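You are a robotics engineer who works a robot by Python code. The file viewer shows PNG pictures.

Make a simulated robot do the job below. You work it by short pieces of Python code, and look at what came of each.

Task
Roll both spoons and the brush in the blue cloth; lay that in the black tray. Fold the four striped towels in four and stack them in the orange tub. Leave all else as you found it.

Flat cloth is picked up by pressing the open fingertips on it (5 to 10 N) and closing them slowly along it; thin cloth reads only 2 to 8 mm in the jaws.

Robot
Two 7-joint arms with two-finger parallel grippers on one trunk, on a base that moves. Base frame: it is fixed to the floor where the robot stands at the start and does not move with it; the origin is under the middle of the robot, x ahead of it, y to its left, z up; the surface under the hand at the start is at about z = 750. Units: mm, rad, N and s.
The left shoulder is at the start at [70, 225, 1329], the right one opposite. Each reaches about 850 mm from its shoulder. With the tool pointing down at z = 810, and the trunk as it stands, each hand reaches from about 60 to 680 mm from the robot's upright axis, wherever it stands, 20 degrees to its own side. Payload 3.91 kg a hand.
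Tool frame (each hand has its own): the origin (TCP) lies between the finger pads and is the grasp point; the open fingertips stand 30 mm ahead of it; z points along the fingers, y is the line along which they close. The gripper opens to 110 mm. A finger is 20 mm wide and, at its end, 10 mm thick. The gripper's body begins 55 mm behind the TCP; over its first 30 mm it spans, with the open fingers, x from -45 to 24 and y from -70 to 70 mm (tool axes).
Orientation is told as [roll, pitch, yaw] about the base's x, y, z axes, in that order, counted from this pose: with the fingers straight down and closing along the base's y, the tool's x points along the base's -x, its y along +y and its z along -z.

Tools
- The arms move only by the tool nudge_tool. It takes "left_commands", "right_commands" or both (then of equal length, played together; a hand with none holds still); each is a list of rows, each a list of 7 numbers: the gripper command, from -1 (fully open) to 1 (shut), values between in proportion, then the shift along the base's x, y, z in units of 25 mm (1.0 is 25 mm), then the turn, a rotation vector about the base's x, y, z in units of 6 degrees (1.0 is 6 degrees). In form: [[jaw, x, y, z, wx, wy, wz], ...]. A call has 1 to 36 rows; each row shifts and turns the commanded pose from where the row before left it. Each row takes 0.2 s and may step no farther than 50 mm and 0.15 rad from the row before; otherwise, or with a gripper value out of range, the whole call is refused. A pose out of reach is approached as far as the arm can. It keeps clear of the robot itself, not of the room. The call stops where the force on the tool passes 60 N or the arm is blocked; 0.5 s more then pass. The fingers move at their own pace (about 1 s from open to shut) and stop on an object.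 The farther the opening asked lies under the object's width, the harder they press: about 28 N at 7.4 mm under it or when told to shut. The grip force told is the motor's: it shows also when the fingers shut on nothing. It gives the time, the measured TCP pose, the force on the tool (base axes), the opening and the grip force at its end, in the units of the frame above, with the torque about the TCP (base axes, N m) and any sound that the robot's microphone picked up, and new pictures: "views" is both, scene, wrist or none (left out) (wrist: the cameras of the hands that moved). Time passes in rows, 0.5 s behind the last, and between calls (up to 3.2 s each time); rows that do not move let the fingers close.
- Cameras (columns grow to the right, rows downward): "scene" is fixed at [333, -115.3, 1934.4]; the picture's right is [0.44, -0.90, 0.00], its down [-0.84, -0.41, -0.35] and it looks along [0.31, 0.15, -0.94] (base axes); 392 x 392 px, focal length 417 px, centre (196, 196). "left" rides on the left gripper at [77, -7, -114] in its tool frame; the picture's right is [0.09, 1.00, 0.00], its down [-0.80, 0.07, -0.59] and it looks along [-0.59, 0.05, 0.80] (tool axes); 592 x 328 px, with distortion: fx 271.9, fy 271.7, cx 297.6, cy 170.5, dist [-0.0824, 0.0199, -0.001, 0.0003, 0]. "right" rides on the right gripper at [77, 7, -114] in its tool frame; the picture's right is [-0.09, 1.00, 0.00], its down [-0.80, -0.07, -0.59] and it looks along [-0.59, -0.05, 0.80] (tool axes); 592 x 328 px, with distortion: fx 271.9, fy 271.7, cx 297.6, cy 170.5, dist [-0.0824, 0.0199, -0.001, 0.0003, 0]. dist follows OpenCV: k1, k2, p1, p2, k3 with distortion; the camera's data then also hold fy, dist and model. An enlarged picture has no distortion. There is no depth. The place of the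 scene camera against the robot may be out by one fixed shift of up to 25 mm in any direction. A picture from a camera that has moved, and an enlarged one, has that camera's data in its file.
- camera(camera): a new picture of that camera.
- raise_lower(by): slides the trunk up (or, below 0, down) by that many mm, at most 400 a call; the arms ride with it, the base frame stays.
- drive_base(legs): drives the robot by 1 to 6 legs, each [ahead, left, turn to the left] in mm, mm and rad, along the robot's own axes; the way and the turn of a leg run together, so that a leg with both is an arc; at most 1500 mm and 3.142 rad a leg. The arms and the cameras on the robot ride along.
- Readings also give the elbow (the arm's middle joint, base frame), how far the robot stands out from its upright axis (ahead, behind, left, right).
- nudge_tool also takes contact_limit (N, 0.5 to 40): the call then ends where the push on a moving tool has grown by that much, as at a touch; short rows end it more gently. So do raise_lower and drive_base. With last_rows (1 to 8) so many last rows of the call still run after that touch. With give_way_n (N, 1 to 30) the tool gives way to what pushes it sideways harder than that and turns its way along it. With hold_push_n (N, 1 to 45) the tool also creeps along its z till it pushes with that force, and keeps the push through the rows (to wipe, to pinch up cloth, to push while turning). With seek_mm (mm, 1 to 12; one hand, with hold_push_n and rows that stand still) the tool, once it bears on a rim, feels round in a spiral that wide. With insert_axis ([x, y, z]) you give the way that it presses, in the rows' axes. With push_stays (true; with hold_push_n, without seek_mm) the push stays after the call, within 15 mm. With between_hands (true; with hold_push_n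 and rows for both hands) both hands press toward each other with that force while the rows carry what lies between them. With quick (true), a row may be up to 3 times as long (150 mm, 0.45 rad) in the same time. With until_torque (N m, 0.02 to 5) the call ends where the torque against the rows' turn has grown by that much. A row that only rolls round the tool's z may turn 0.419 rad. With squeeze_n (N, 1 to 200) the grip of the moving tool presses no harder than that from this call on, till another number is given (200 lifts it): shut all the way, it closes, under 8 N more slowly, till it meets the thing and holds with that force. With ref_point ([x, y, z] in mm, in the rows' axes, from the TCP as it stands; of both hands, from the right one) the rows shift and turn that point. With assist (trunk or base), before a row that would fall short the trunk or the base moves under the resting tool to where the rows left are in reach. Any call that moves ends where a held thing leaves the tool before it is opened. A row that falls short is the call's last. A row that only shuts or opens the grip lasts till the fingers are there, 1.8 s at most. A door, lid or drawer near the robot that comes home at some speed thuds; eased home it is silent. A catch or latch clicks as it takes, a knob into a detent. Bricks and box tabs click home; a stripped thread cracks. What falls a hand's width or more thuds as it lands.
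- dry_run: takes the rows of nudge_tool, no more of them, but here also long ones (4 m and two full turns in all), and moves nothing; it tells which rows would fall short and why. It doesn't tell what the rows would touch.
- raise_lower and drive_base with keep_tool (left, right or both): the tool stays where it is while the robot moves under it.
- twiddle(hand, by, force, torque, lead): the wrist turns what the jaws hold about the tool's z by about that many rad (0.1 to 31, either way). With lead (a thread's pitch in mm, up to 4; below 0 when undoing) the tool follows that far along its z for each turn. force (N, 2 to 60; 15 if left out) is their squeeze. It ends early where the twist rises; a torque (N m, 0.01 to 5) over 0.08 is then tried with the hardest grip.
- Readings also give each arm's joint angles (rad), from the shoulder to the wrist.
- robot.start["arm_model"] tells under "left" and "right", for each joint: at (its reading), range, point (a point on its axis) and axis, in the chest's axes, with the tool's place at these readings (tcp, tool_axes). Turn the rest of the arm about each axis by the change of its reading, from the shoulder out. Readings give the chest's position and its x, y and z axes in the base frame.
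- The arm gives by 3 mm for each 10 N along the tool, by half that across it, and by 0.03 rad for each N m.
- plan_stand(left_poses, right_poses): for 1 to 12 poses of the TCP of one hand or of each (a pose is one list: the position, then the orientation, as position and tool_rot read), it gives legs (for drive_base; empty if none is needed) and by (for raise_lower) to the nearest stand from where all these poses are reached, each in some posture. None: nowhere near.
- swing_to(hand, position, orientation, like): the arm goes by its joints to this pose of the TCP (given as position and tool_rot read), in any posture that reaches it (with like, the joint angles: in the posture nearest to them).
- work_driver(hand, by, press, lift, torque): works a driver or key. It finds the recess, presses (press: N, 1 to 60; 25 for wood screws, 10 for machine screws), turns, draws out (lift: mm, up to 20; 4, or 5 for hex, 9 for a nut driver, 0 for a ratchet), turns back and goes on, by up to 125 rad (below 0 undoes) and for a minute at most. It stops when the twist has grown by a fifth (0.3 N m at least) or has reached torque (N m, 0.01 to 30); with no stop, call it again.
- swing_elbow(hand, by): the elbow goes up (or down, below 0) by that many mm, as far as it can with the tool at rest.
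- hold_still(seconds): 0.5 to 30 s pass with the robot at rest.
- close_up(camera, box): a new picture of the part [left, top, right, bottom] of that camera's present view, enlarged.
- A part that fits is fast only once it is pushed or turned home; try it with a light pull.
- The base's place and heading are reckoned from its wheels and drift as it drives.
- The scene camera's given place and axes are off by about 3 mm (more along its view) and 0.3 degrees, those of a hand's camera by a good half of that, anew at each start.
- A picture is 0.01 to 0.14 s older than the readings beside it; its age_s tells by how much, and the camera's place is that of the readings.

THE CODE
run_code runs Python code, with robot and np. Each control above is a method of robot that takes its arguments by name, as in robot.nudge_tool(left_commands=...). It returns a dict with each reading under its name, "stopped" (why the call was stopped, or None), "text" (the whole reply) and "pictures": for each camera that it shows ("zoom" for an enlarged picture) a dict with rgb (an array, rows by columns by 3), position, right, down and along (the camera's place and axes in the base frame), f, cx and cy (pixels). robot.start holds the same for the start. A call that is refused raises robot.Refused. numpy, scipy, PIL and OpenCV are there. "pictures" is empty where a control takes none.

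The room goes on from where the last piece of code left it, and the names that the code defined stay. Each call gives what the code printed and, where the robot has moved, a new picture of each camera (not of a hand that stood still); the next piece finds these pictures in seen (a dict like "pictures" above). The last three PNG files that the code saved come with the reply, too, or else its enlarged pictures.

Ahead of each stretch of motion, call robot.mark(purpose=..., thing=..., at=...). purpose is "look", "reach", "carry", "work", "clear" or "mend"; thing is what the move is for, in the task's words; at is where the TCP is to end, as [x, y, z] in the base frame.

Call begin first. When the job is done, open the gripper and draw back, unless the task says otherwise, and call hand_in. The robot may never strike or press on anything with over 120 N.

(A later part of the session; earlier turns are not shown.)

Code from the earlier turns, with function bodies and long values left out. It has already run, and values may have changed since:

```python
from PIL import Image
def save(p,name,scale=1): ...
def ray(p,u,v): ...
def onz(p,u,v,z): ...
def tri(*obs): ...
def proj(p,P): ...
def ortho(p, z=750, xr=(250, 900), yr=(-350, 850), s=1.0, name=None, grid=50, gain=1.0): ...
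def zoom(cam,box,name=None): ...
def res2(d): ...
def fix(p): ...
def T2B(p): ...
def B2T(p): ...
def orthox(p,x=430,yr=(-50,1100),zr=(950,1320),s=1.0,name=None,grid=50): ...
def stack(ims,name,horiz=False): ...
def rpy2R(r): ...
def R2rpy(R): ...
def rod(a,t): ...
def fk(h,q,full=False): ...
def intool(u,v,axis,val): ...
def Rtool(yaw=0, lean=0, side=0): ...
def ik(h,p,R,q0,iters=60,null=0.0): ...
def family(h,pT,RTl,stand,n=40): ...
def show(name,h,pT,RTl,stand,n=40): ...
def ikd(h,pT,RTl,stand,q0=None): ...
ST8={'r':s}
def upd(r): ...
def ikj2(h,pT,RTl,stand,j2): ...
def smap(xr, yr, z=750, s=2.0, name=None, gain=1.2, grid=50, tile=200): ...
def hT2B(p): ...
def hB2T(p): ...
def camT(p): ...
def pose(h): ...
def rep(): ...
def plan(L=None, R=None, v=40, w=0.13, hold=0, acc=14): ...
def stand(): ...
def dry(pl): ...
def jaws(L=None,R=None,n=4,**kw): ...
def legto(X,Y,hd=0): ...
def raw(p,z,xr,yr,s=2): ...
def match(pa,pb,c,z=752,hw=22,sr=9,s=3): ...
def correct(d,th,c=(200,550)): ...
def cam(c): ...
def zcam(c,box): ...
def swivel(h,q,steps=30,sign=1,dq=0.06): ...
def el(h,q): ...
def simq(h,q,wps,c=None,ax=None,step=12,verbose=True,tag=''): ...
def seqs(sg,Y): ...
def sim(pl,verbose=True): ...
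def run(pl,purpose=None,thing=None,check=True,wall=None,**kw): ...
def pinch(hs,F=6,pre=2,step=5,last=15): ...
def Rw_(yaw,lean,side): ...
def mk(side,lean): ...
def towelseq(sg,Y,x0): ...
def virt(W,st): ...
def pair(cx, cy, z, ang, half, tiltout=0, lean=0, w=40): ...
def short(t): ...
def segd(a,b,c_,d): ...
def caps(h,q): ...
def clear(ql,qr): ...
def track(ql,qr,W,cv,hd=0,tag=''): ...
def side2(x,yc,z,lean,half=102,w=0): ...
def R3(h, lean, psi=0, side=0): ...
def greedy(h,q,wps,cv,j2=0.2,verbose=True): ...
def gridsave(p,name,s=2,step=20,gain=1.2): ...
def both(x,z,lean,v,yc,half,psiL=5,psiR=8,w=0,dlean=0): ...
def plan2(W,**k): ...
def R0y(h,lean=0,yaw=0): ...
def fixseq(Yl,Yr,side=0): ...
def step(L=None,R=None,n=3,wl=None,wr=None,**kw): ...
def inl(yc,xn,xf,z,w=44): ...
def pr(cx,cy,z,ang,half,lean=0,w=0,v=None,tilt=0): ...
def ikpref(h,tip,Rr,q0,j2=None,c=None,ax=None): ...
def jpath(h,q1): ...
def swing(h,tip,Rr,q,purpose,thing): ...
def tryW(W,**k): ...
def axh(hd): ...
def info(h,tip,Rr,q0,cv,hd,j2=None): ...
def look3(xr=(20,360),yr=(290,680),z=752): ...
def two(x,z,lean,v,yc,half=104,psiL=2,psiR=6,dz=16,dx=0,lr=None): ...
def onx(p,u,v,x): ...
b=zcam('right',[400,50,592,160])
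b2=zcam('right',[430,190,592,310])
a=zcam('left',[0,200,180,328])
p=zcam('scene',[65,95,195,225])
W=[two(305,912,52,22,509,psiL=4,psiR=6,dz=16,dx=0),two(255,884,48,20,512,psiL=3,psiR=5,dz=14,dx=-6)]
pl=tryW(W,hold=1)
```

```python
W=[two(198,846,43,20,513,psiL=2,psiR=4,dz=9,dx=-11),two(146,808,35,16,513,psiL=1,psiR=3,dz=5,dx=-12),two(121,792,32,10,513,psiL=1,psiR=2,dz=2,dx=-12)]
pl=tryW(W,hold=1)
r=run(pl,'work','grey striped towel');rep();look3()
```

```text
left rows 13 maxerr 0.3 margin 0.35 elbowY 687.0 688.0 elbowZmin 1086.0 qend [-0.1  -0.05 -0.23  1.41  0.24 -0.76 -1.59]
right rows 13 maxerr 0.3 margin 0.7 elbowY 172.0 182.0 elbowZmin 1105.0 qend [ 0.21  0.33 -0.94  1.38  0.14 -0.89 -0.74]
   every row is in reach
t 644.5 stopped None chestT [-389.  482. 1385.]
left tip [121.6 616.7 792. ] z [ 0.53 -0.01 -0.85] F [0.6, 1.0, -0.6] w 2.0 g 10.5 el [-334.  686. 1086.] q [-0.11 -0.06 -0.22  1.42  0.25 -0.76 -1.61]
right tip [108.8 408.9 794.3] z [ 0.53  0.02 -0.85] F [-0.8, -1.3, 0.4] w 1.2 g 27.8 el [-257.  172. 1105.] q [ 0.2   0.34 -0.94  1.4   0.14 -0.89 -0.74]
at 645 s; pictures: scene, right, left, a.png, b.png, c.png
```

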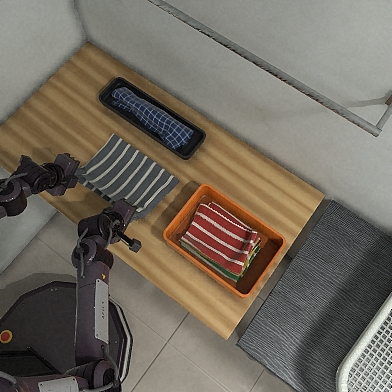

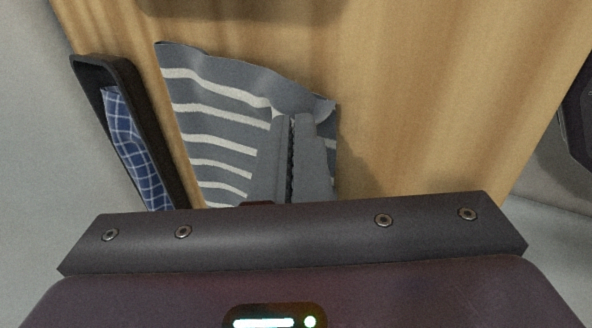

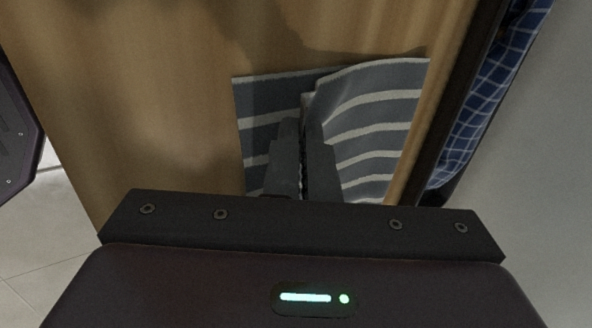

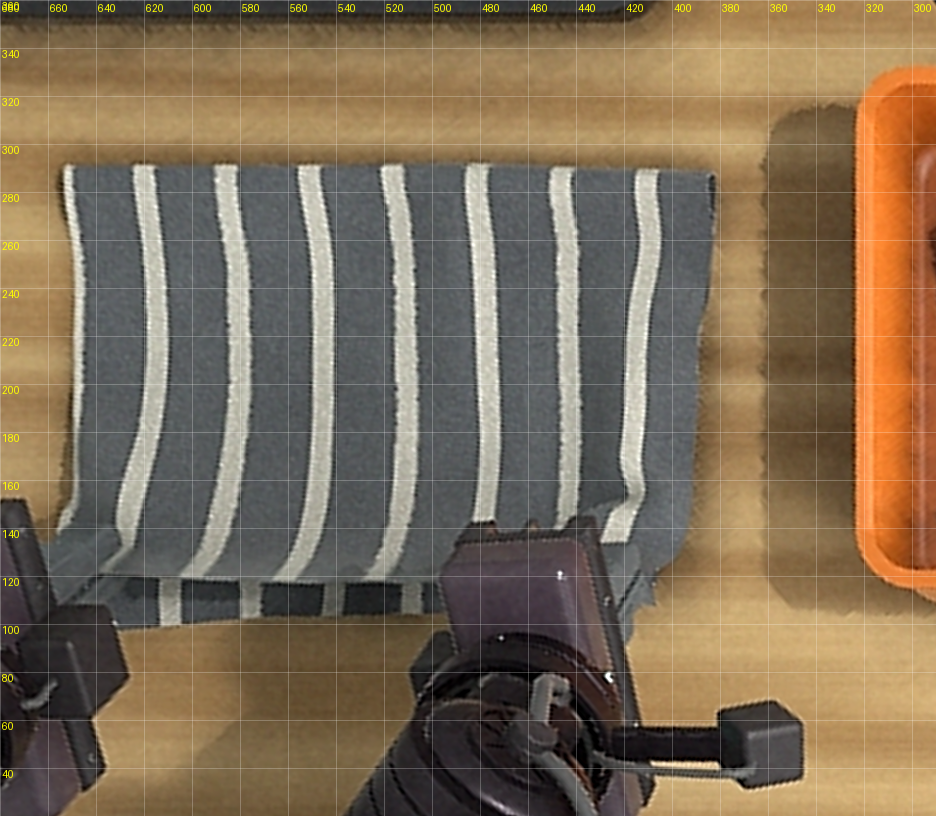

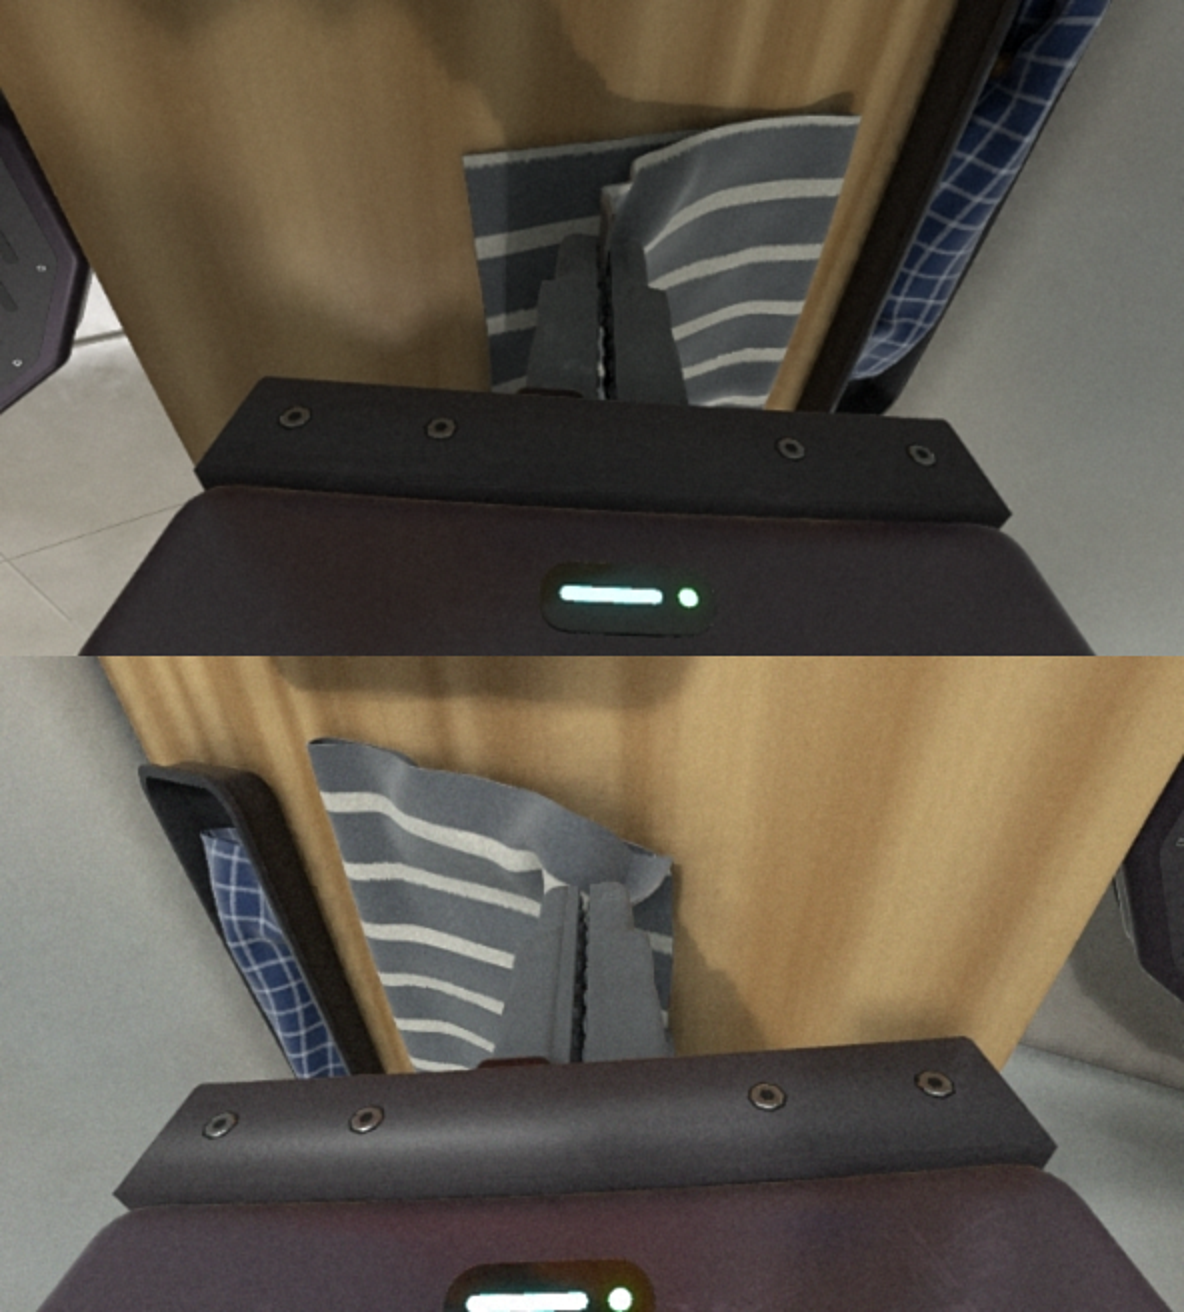

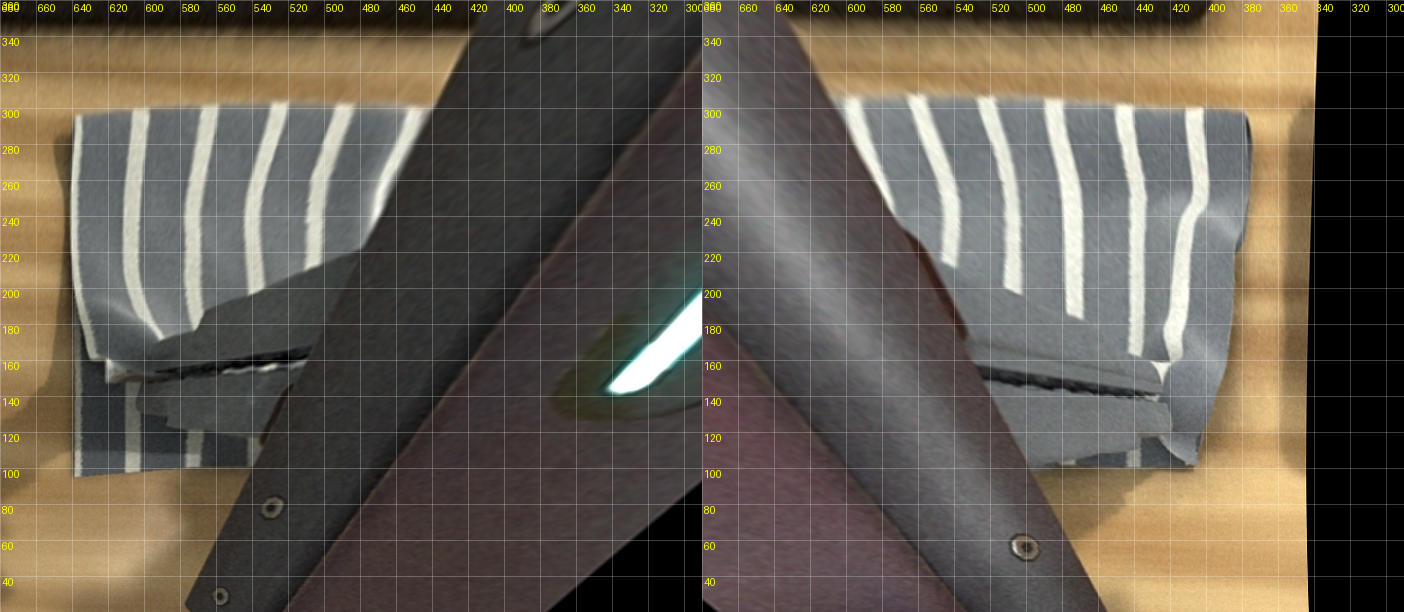

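```python
W=[two(114,769,30,7,513,psiL=1,psiR=2,dz=3,dx=-12)]
pl=tryW(W,hold=1)
r=run(pl,'work','grey striped towel');rep()
robot.mark(purpose='clear',thing='grey striped towel',at=[float(x) for x in ST8['r']['left_position']])
jaws(30,30);rep();look3()
```

```text
left rows 5 maxerr 0.1 margin 0.34 elbowY 683.0 685.0 elbowZmin 1086.0 qend [-0.08 -0.07 -0.21  1.33  0.23 -0.74 -1.59]
right rows 5 maxerr 0.1 margin 0.7 elbowY 175.0 184.0 elbowZmin 1103.0 qend [ 0.21  0.3  -0.93  1.3   0.11 -0.86 -0.73]
   every row is in reach
t 646.2 stopped None chestT [-389.  482. 1385.]
left tip [113.6 616.8 769.3] z [ 0.5  -0.01 -0.87] F [-0.1, 1.2, 0.2] w 2.0 g 10.7 el [-328.  685. 1086.] q [-0.09 -0.06 -0.22  1.35  0.23 -0.74 -1.59]
right tip [102.2 408.6 772.4] z [ 0.5   0.02 -0.87] F [-2.3, -2.2, 2.6] w 1.2 g 28.5 el [-256.  181. 1103.] q [ 0.2   0.31 -0.94  1.32  0.11 -0.87 -0.73]
t 647.6 stopped None chestT [-389.  482. 1385.]
left tip [113.4 617.1 768.9] z [ 0.5  -0.01 -0.87] F [0.0, 1.4, 0.4] w 30.0 g 0.0 el [-328.  686. 1086.] q [-0.09 -0.06 -0.22  1.35  0.22 -0.74 -1.59]
right tip [102.2 408.9 771.9] z [ 0.5   0.02 -0.87] F [-1.6, -1.1, 1.9] w 30.4 g 0.0 el [-256.  182. 1103.] q [ 0.2   0.3  -0.93  1.32  0.11 -0.87 -0.73]
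at 648 s; pictures: scene, right, left, a.png, b.png, c.png
```

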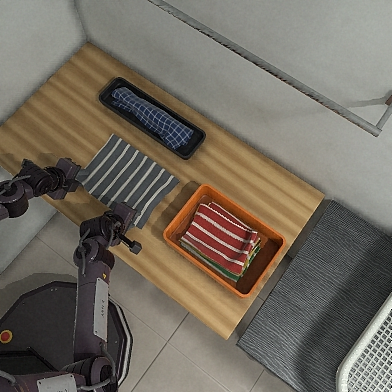

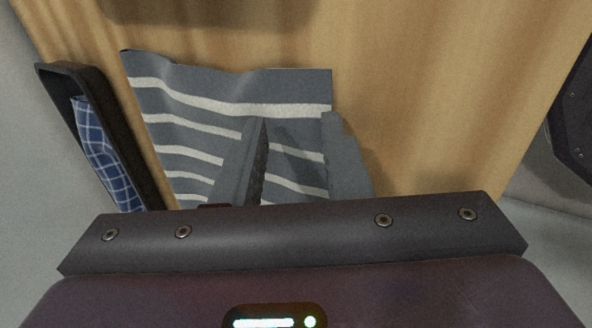

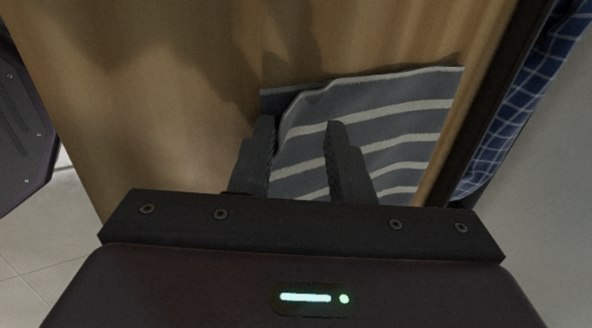

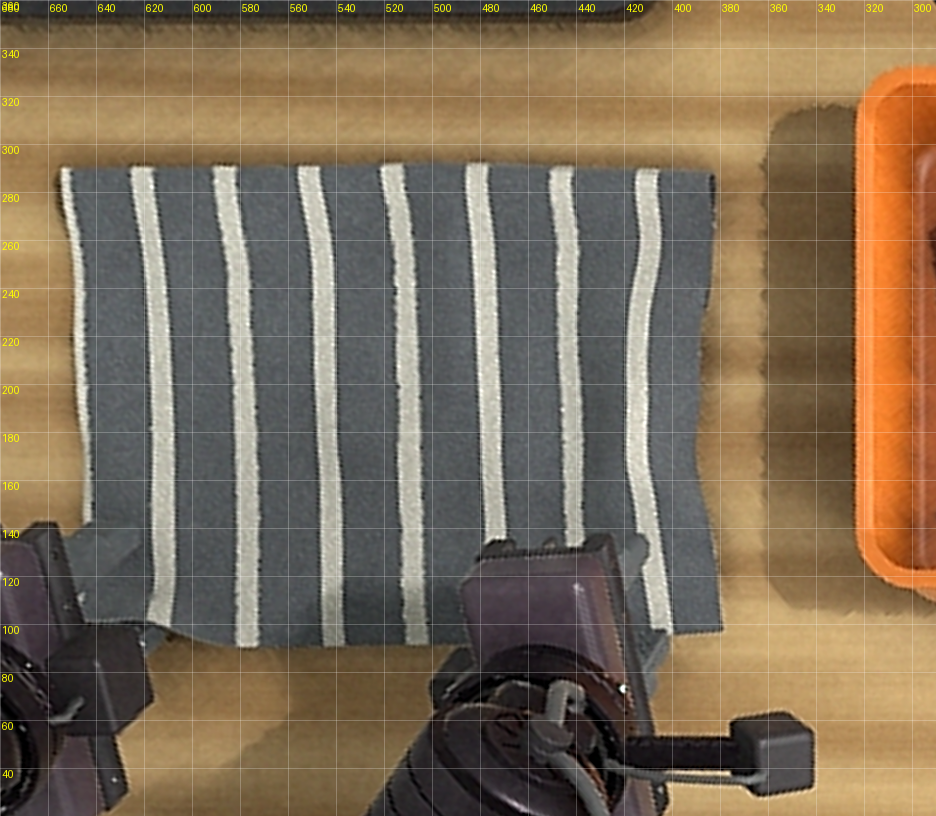

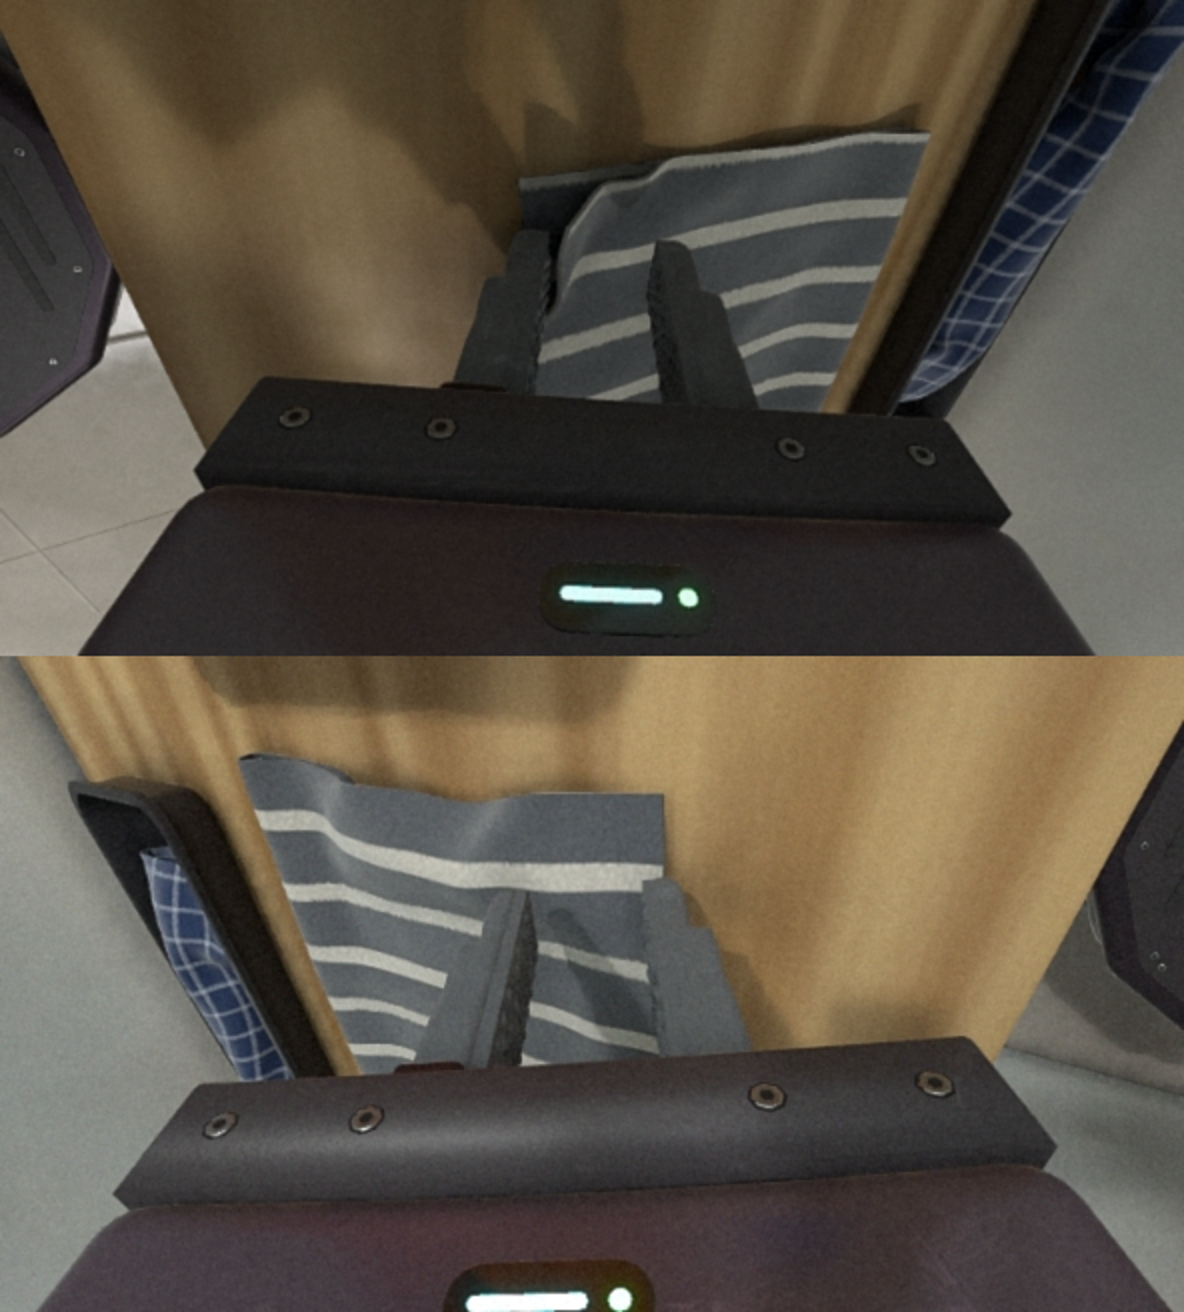

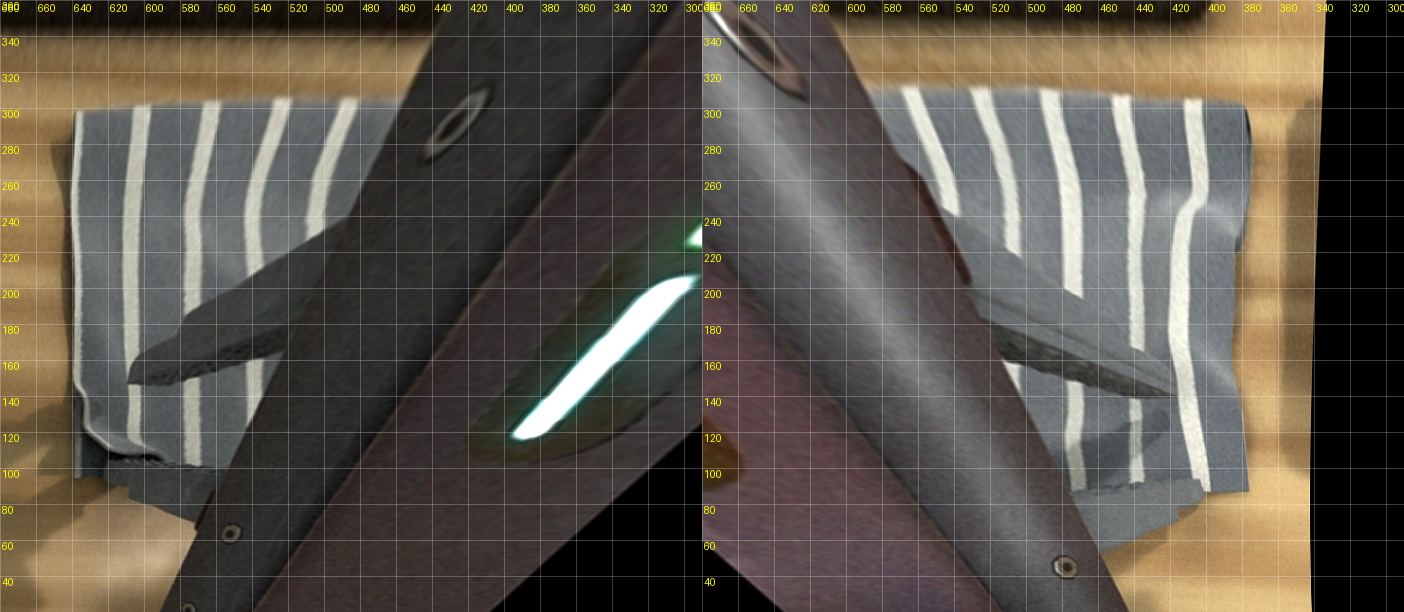

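```python
L=[((96,617,776),R3('left',30,1),34,8),((58,615,835),R3('left',24,1),44,22)]
R=[((87,409,783),R3('right',30,2),34,8),((52,409,838),R3('right',24,2),44,22)]
pl=plan(L=L,R=R);sim(pl);print(dry(pl))
r=run(pl,'clear','grey striped towel');rep();look3()
```

```text
left rows 7 maxerr 0.2 margin 0.34 elbowY 684.0 700.0 elbowZmin 1086.0 qend [-0.24 -0.01 -0.31  1.7   0.37 -1.04 -1.66]
right rows 7 maxerr 0.3 margin 0.7 elbowY 159.0 184.0 elbowZmin 1103.0 qend [ 0.07  0.38 -0.81  1.67 -0.02 -1.15 -0.72]
every row is in reach
t 650.0 stopped None chestT [-390.  482. 1386.]
left tip [ 58.1 614.9 835. ] z [ 0.41 -0.01 -0.91] F [-0.7, 2.0, -1.1] w 43.2 g 0.0 el [-376.  700. 1091.] q [-0.25 -0.   -0.3   1.72  0.37 -1.04 -1.66]
right tip [ 52.1 408.6 837.8] z [ 0.41  0.02 -0.91] F [-1.8, -0.8, 1.0] w 44.4 g 0.1 el [-294.  157. 1105.] q [ 0.07  0.39 -0.82  1.68 -0.01 -1.14 -0.72]
at 650 s; pictures: scene, right, left, a.png, b.png, c.png
```

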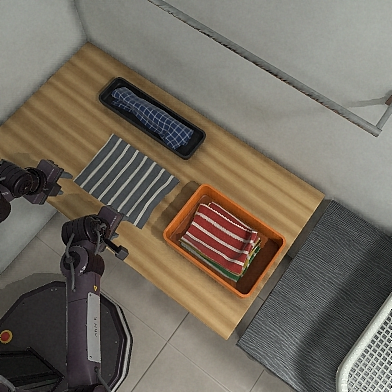

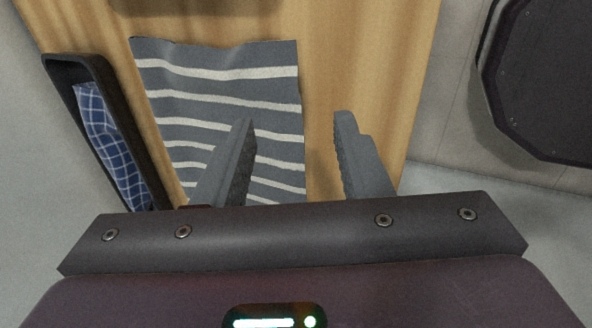

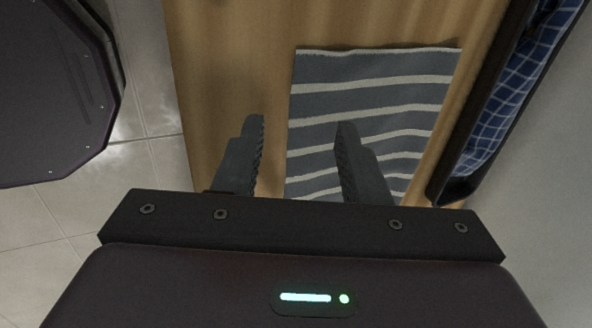

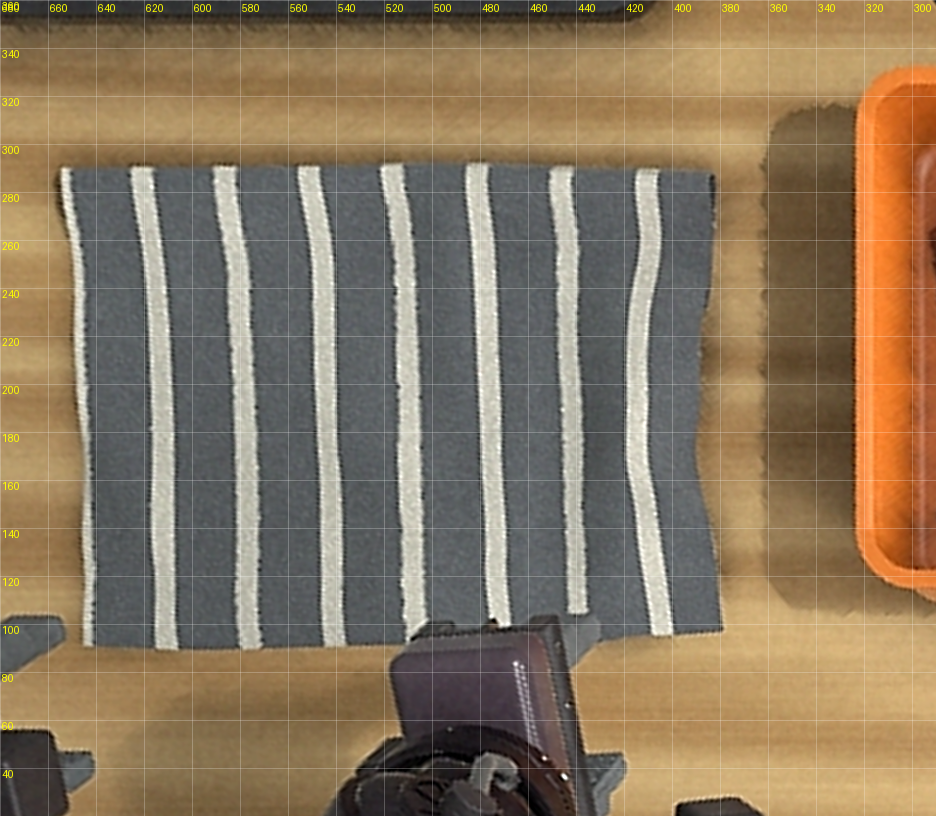

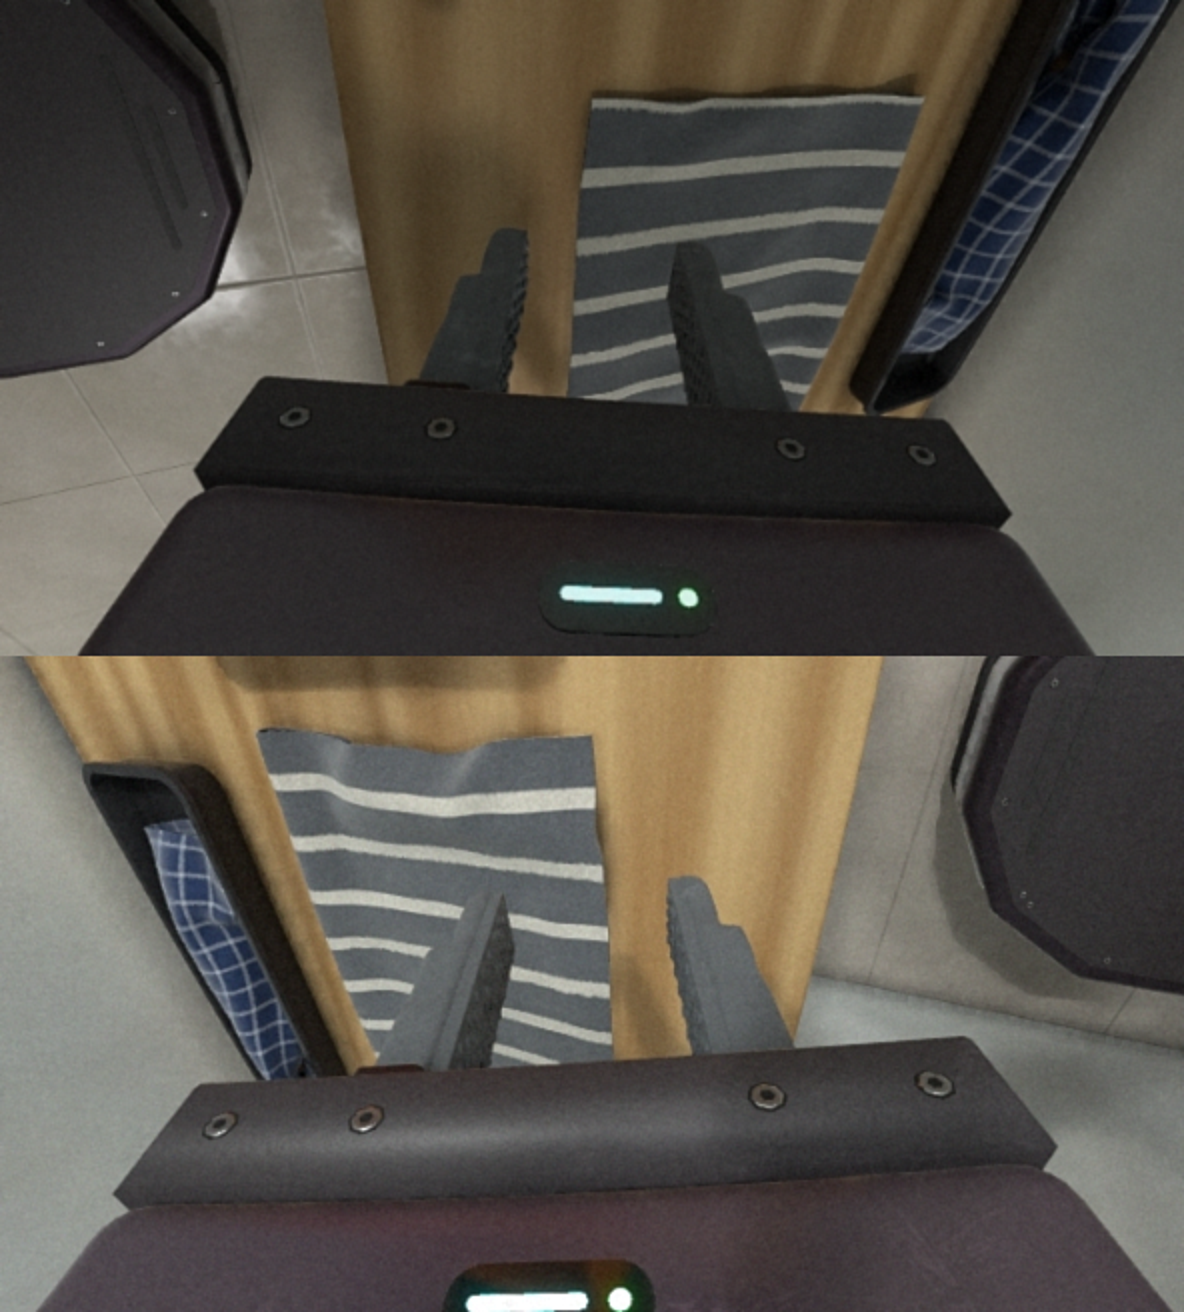

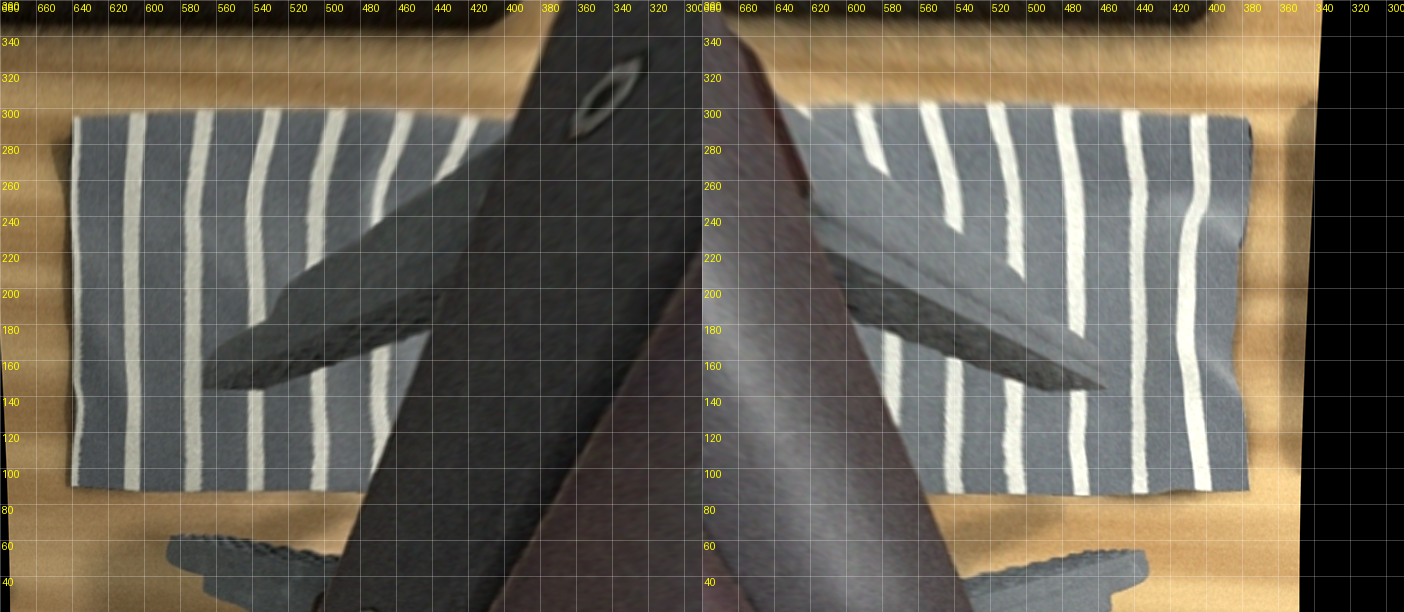

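```python
c,_=stand();dx=c[0]+169;Yc=509
L=[((-30,570,845),Rtool(-50,10),52),((120+dx,Yc,815),Rtool(0,0),56)]
R=[((45,425,850),Rtool(130,10),48),((274+dx,Yc,815),Rtool(180,0),48)]
pl=plan(L=L,R=R);sim(pl);print(dry(pl));print(c,legto(-172,482),ST8['r']['robot x, y, heading'])
```

```text
left rows 15 maxerr 0.2 margin 0.07 elbowY 601.0 699.0 elbowZmin 1090.0 qend [-0.29 -0.33 -0.52  1.57  1.34 -1.13 -0.85]
right rows 15 maxerr 0.4 margin 0.34 elbowY 159.0 287.0 elbowZmin 1093.0 qend [ 0.45 -0.06 -0.67  1.   -0.92 -1.29 -1.61]
every row is in reach
[-390.10731953  482.31636071 1386.1       ] [223.995519998374, 2.281787438869173, 0.008759111532618047] [109.7, 349.9, -0.211]
at 650 s; pictures: scene
```

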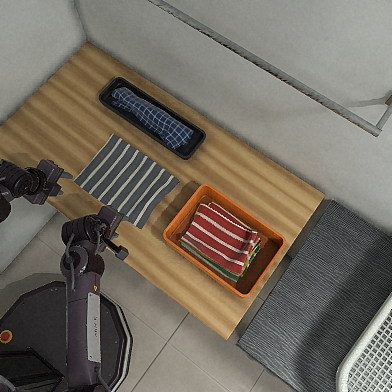

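```python
r=run(pl,'reach','grey striped towel');rep()
robot.mark(purpose='reach',thing='grey striped towel',at=[float(x) for x in hT2B([120,509,845])])
r=upd(robot.drive_base(legs=[legto(-172,482)]));rep();look3()
```

```text
t 653.7 stopped None chestT [-390.  482. 1386.]
left tip [-101.1  509.   814.7] z [ 0.  0. -1.] F [-0.3, 0.3, 0.4] w 56.8 g 0.1 el [-375.  658. 1094.] q [-0.23 -0.12 -0.72  1.59  1.29 -1.32 -0.58]
right tip [ 52.6 508.9 814.2] z [ 0. -0. -1.] F [-0.3, -1.6, 1.7] w 47.2 g 0.0 el [-189.  285. 1119.] q [ 0.42 -0.06 -0.66  1.04 -0.89 -1.31 -1.64]
t 657.0 stopped None chestT [-165.  483. 1386.]
left tip [123.3 512.4 814.8] z [-0.  0. -1.] F [-2.3, -1.5, 1.1] w 56.8 g 0.1 el [-149.  674. 1092.] q [-0.22 -0.07 -0.76  1.61  1.22 -1.36 -0.47]
right tip [277.3 514.5 814.8] z [ 0. -0. -1.] F [0.2, -1.0, 0.9] w 47.2 g 0.1 el [  37.  289. 1120.] q [ 0.42 -0.06 -0.66  1.04 -0.89 -1.31 -1.64]
at 657 s; pictures: scene, right, left, a.png, b.png, c.png
```

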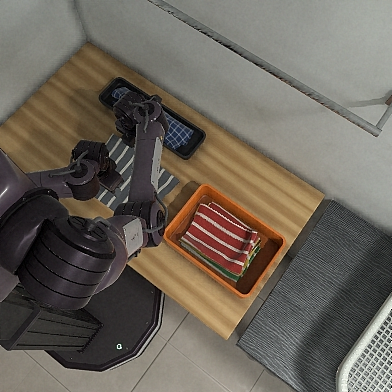

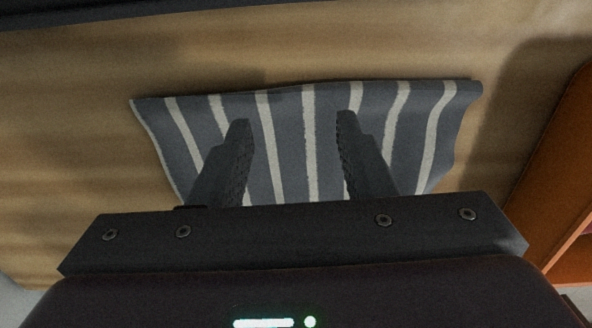

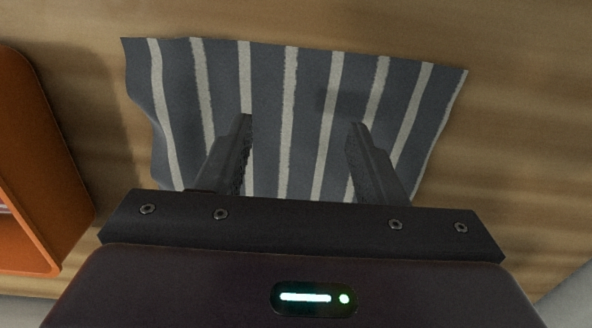

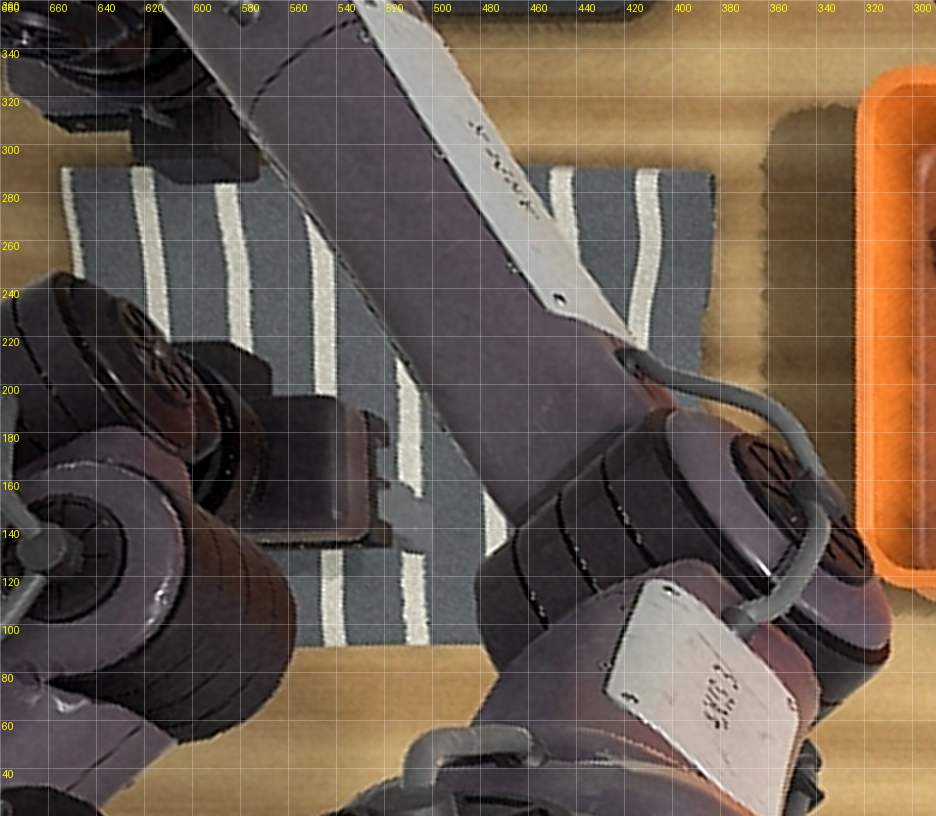

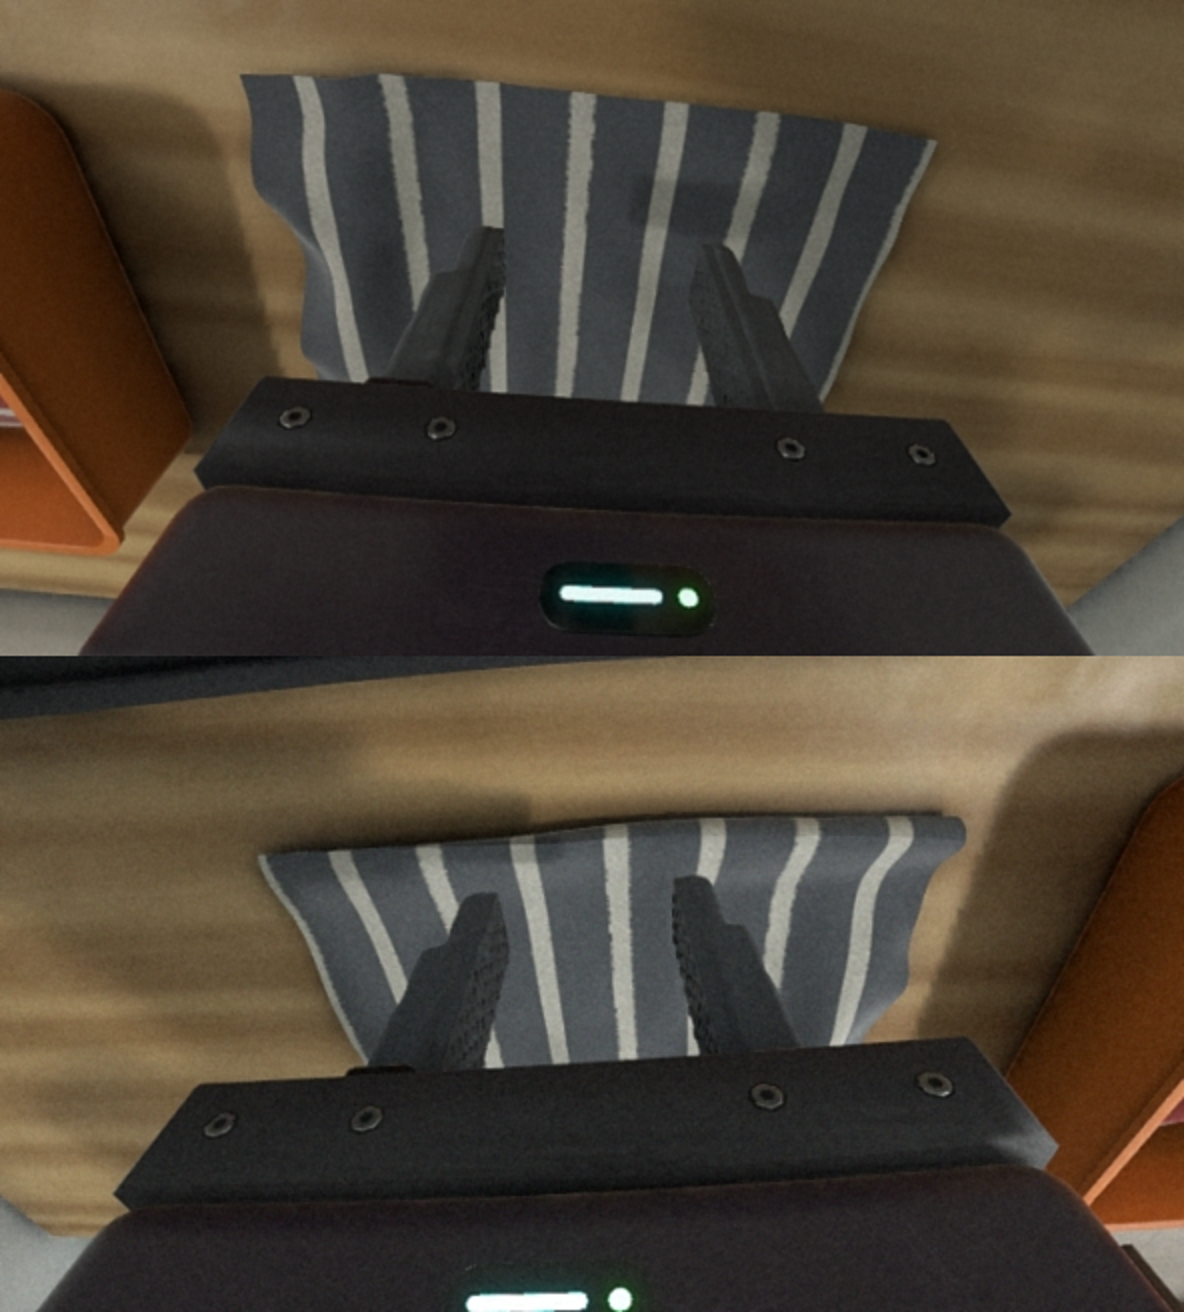

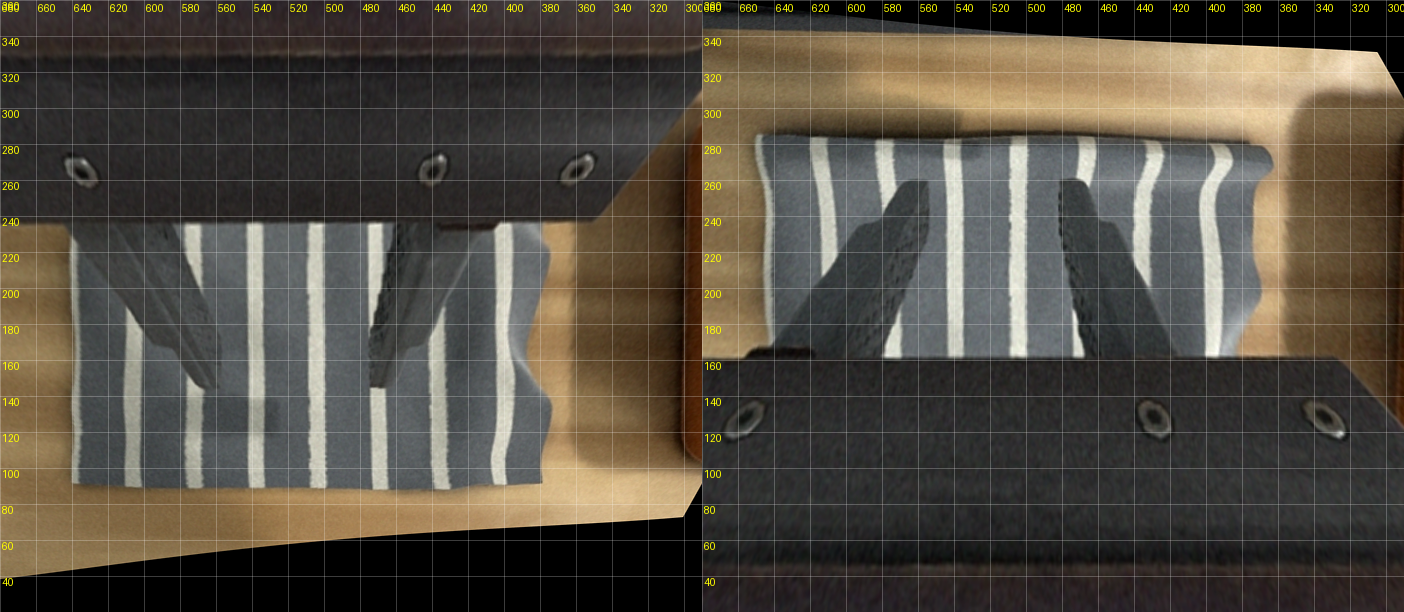

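```python
pl=plan(L=[((121,510,775),Rtool(0,0),57,22),((121,510,757),Rtool(0,0),57,8)],R=[((271,507,775),Rtool(180,0),46,22),((271,507,757),Rtool(180,0),46,8)])
sim(pl);r=run(pl,'reach','grey striped towel');rep()
robot.mark(purpose='work',thing='grey striped towel',at=[float(x) for x in ST8['r']['left_position']])
pinch(['left','right'],F=9,step=4,last=13);rep()
a=cam('left');b=cam('right');Image.fromarray(np.clip(np.vstack([a['rgb'],b['rgb']])*1.4,0,255).astype(np.uint8)).resize((1184,1312)).save('b.png')
```

```text
left rows 6 maxerr 0.4 margin 0.18 elbowY 632.0 673.0 elbowZmin 1092.0 qend [-0.3  -0.22 -0.52  1.44  0.89 -1.13 -0.38]
right rows 6 maxerr 0.4 margin 0.34 elbowY 284.0 290.0 elbowZmin 1122.0 qend [ 0.47 -0.05 -0.8   0.83 -0.71 -1.1  -1.73]
t 658.9 stopped None chestT [-165.  483. 1386.]
left tip [120.6 510.  757.3] z [-0.  0. -1.] F [-0.5, 0.2, 1.6] w 56.8 g 0.1 el [-165.  661. 1097.] q [-0.28 -0.12 -0.61  1.47  0.79 -1.2  -0.18]
right tip [271.3 507.  756.9] z [-0.   -0.01 -1.  ] F [-1.2, -0.7, 0.7] w 45.2 g 0.1 el [  48.  287. 1125.] q [ 0.47 -0.05 -0.81  0.85 -0.72 -1.11 -1.72]
t 666.9 stopped None chestT [-167.  483. 1386.]
left tip [121.3 508.7 752.7] z [ 0.01 -0.   -1.  ] F [0.7, -0.2, 10.1] w 4.8 g 27.9 el [-166.  657. 1098.] q [-0.29 -0.14 -0.58  1.46  0.76 -1.18 -0.18]
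right tip [271.4 507.3 752. ] z [-0.  0. -1.] F [-1.9, -1.5, 8.7] w 3.2 g 27.7 el [  50.  288. 1127.] q [ 0.48 -0.05 -0.82  0.82 -0.7  -1.08 -1.72]
at 667 s; pictures: scene, right, left, b.png
```

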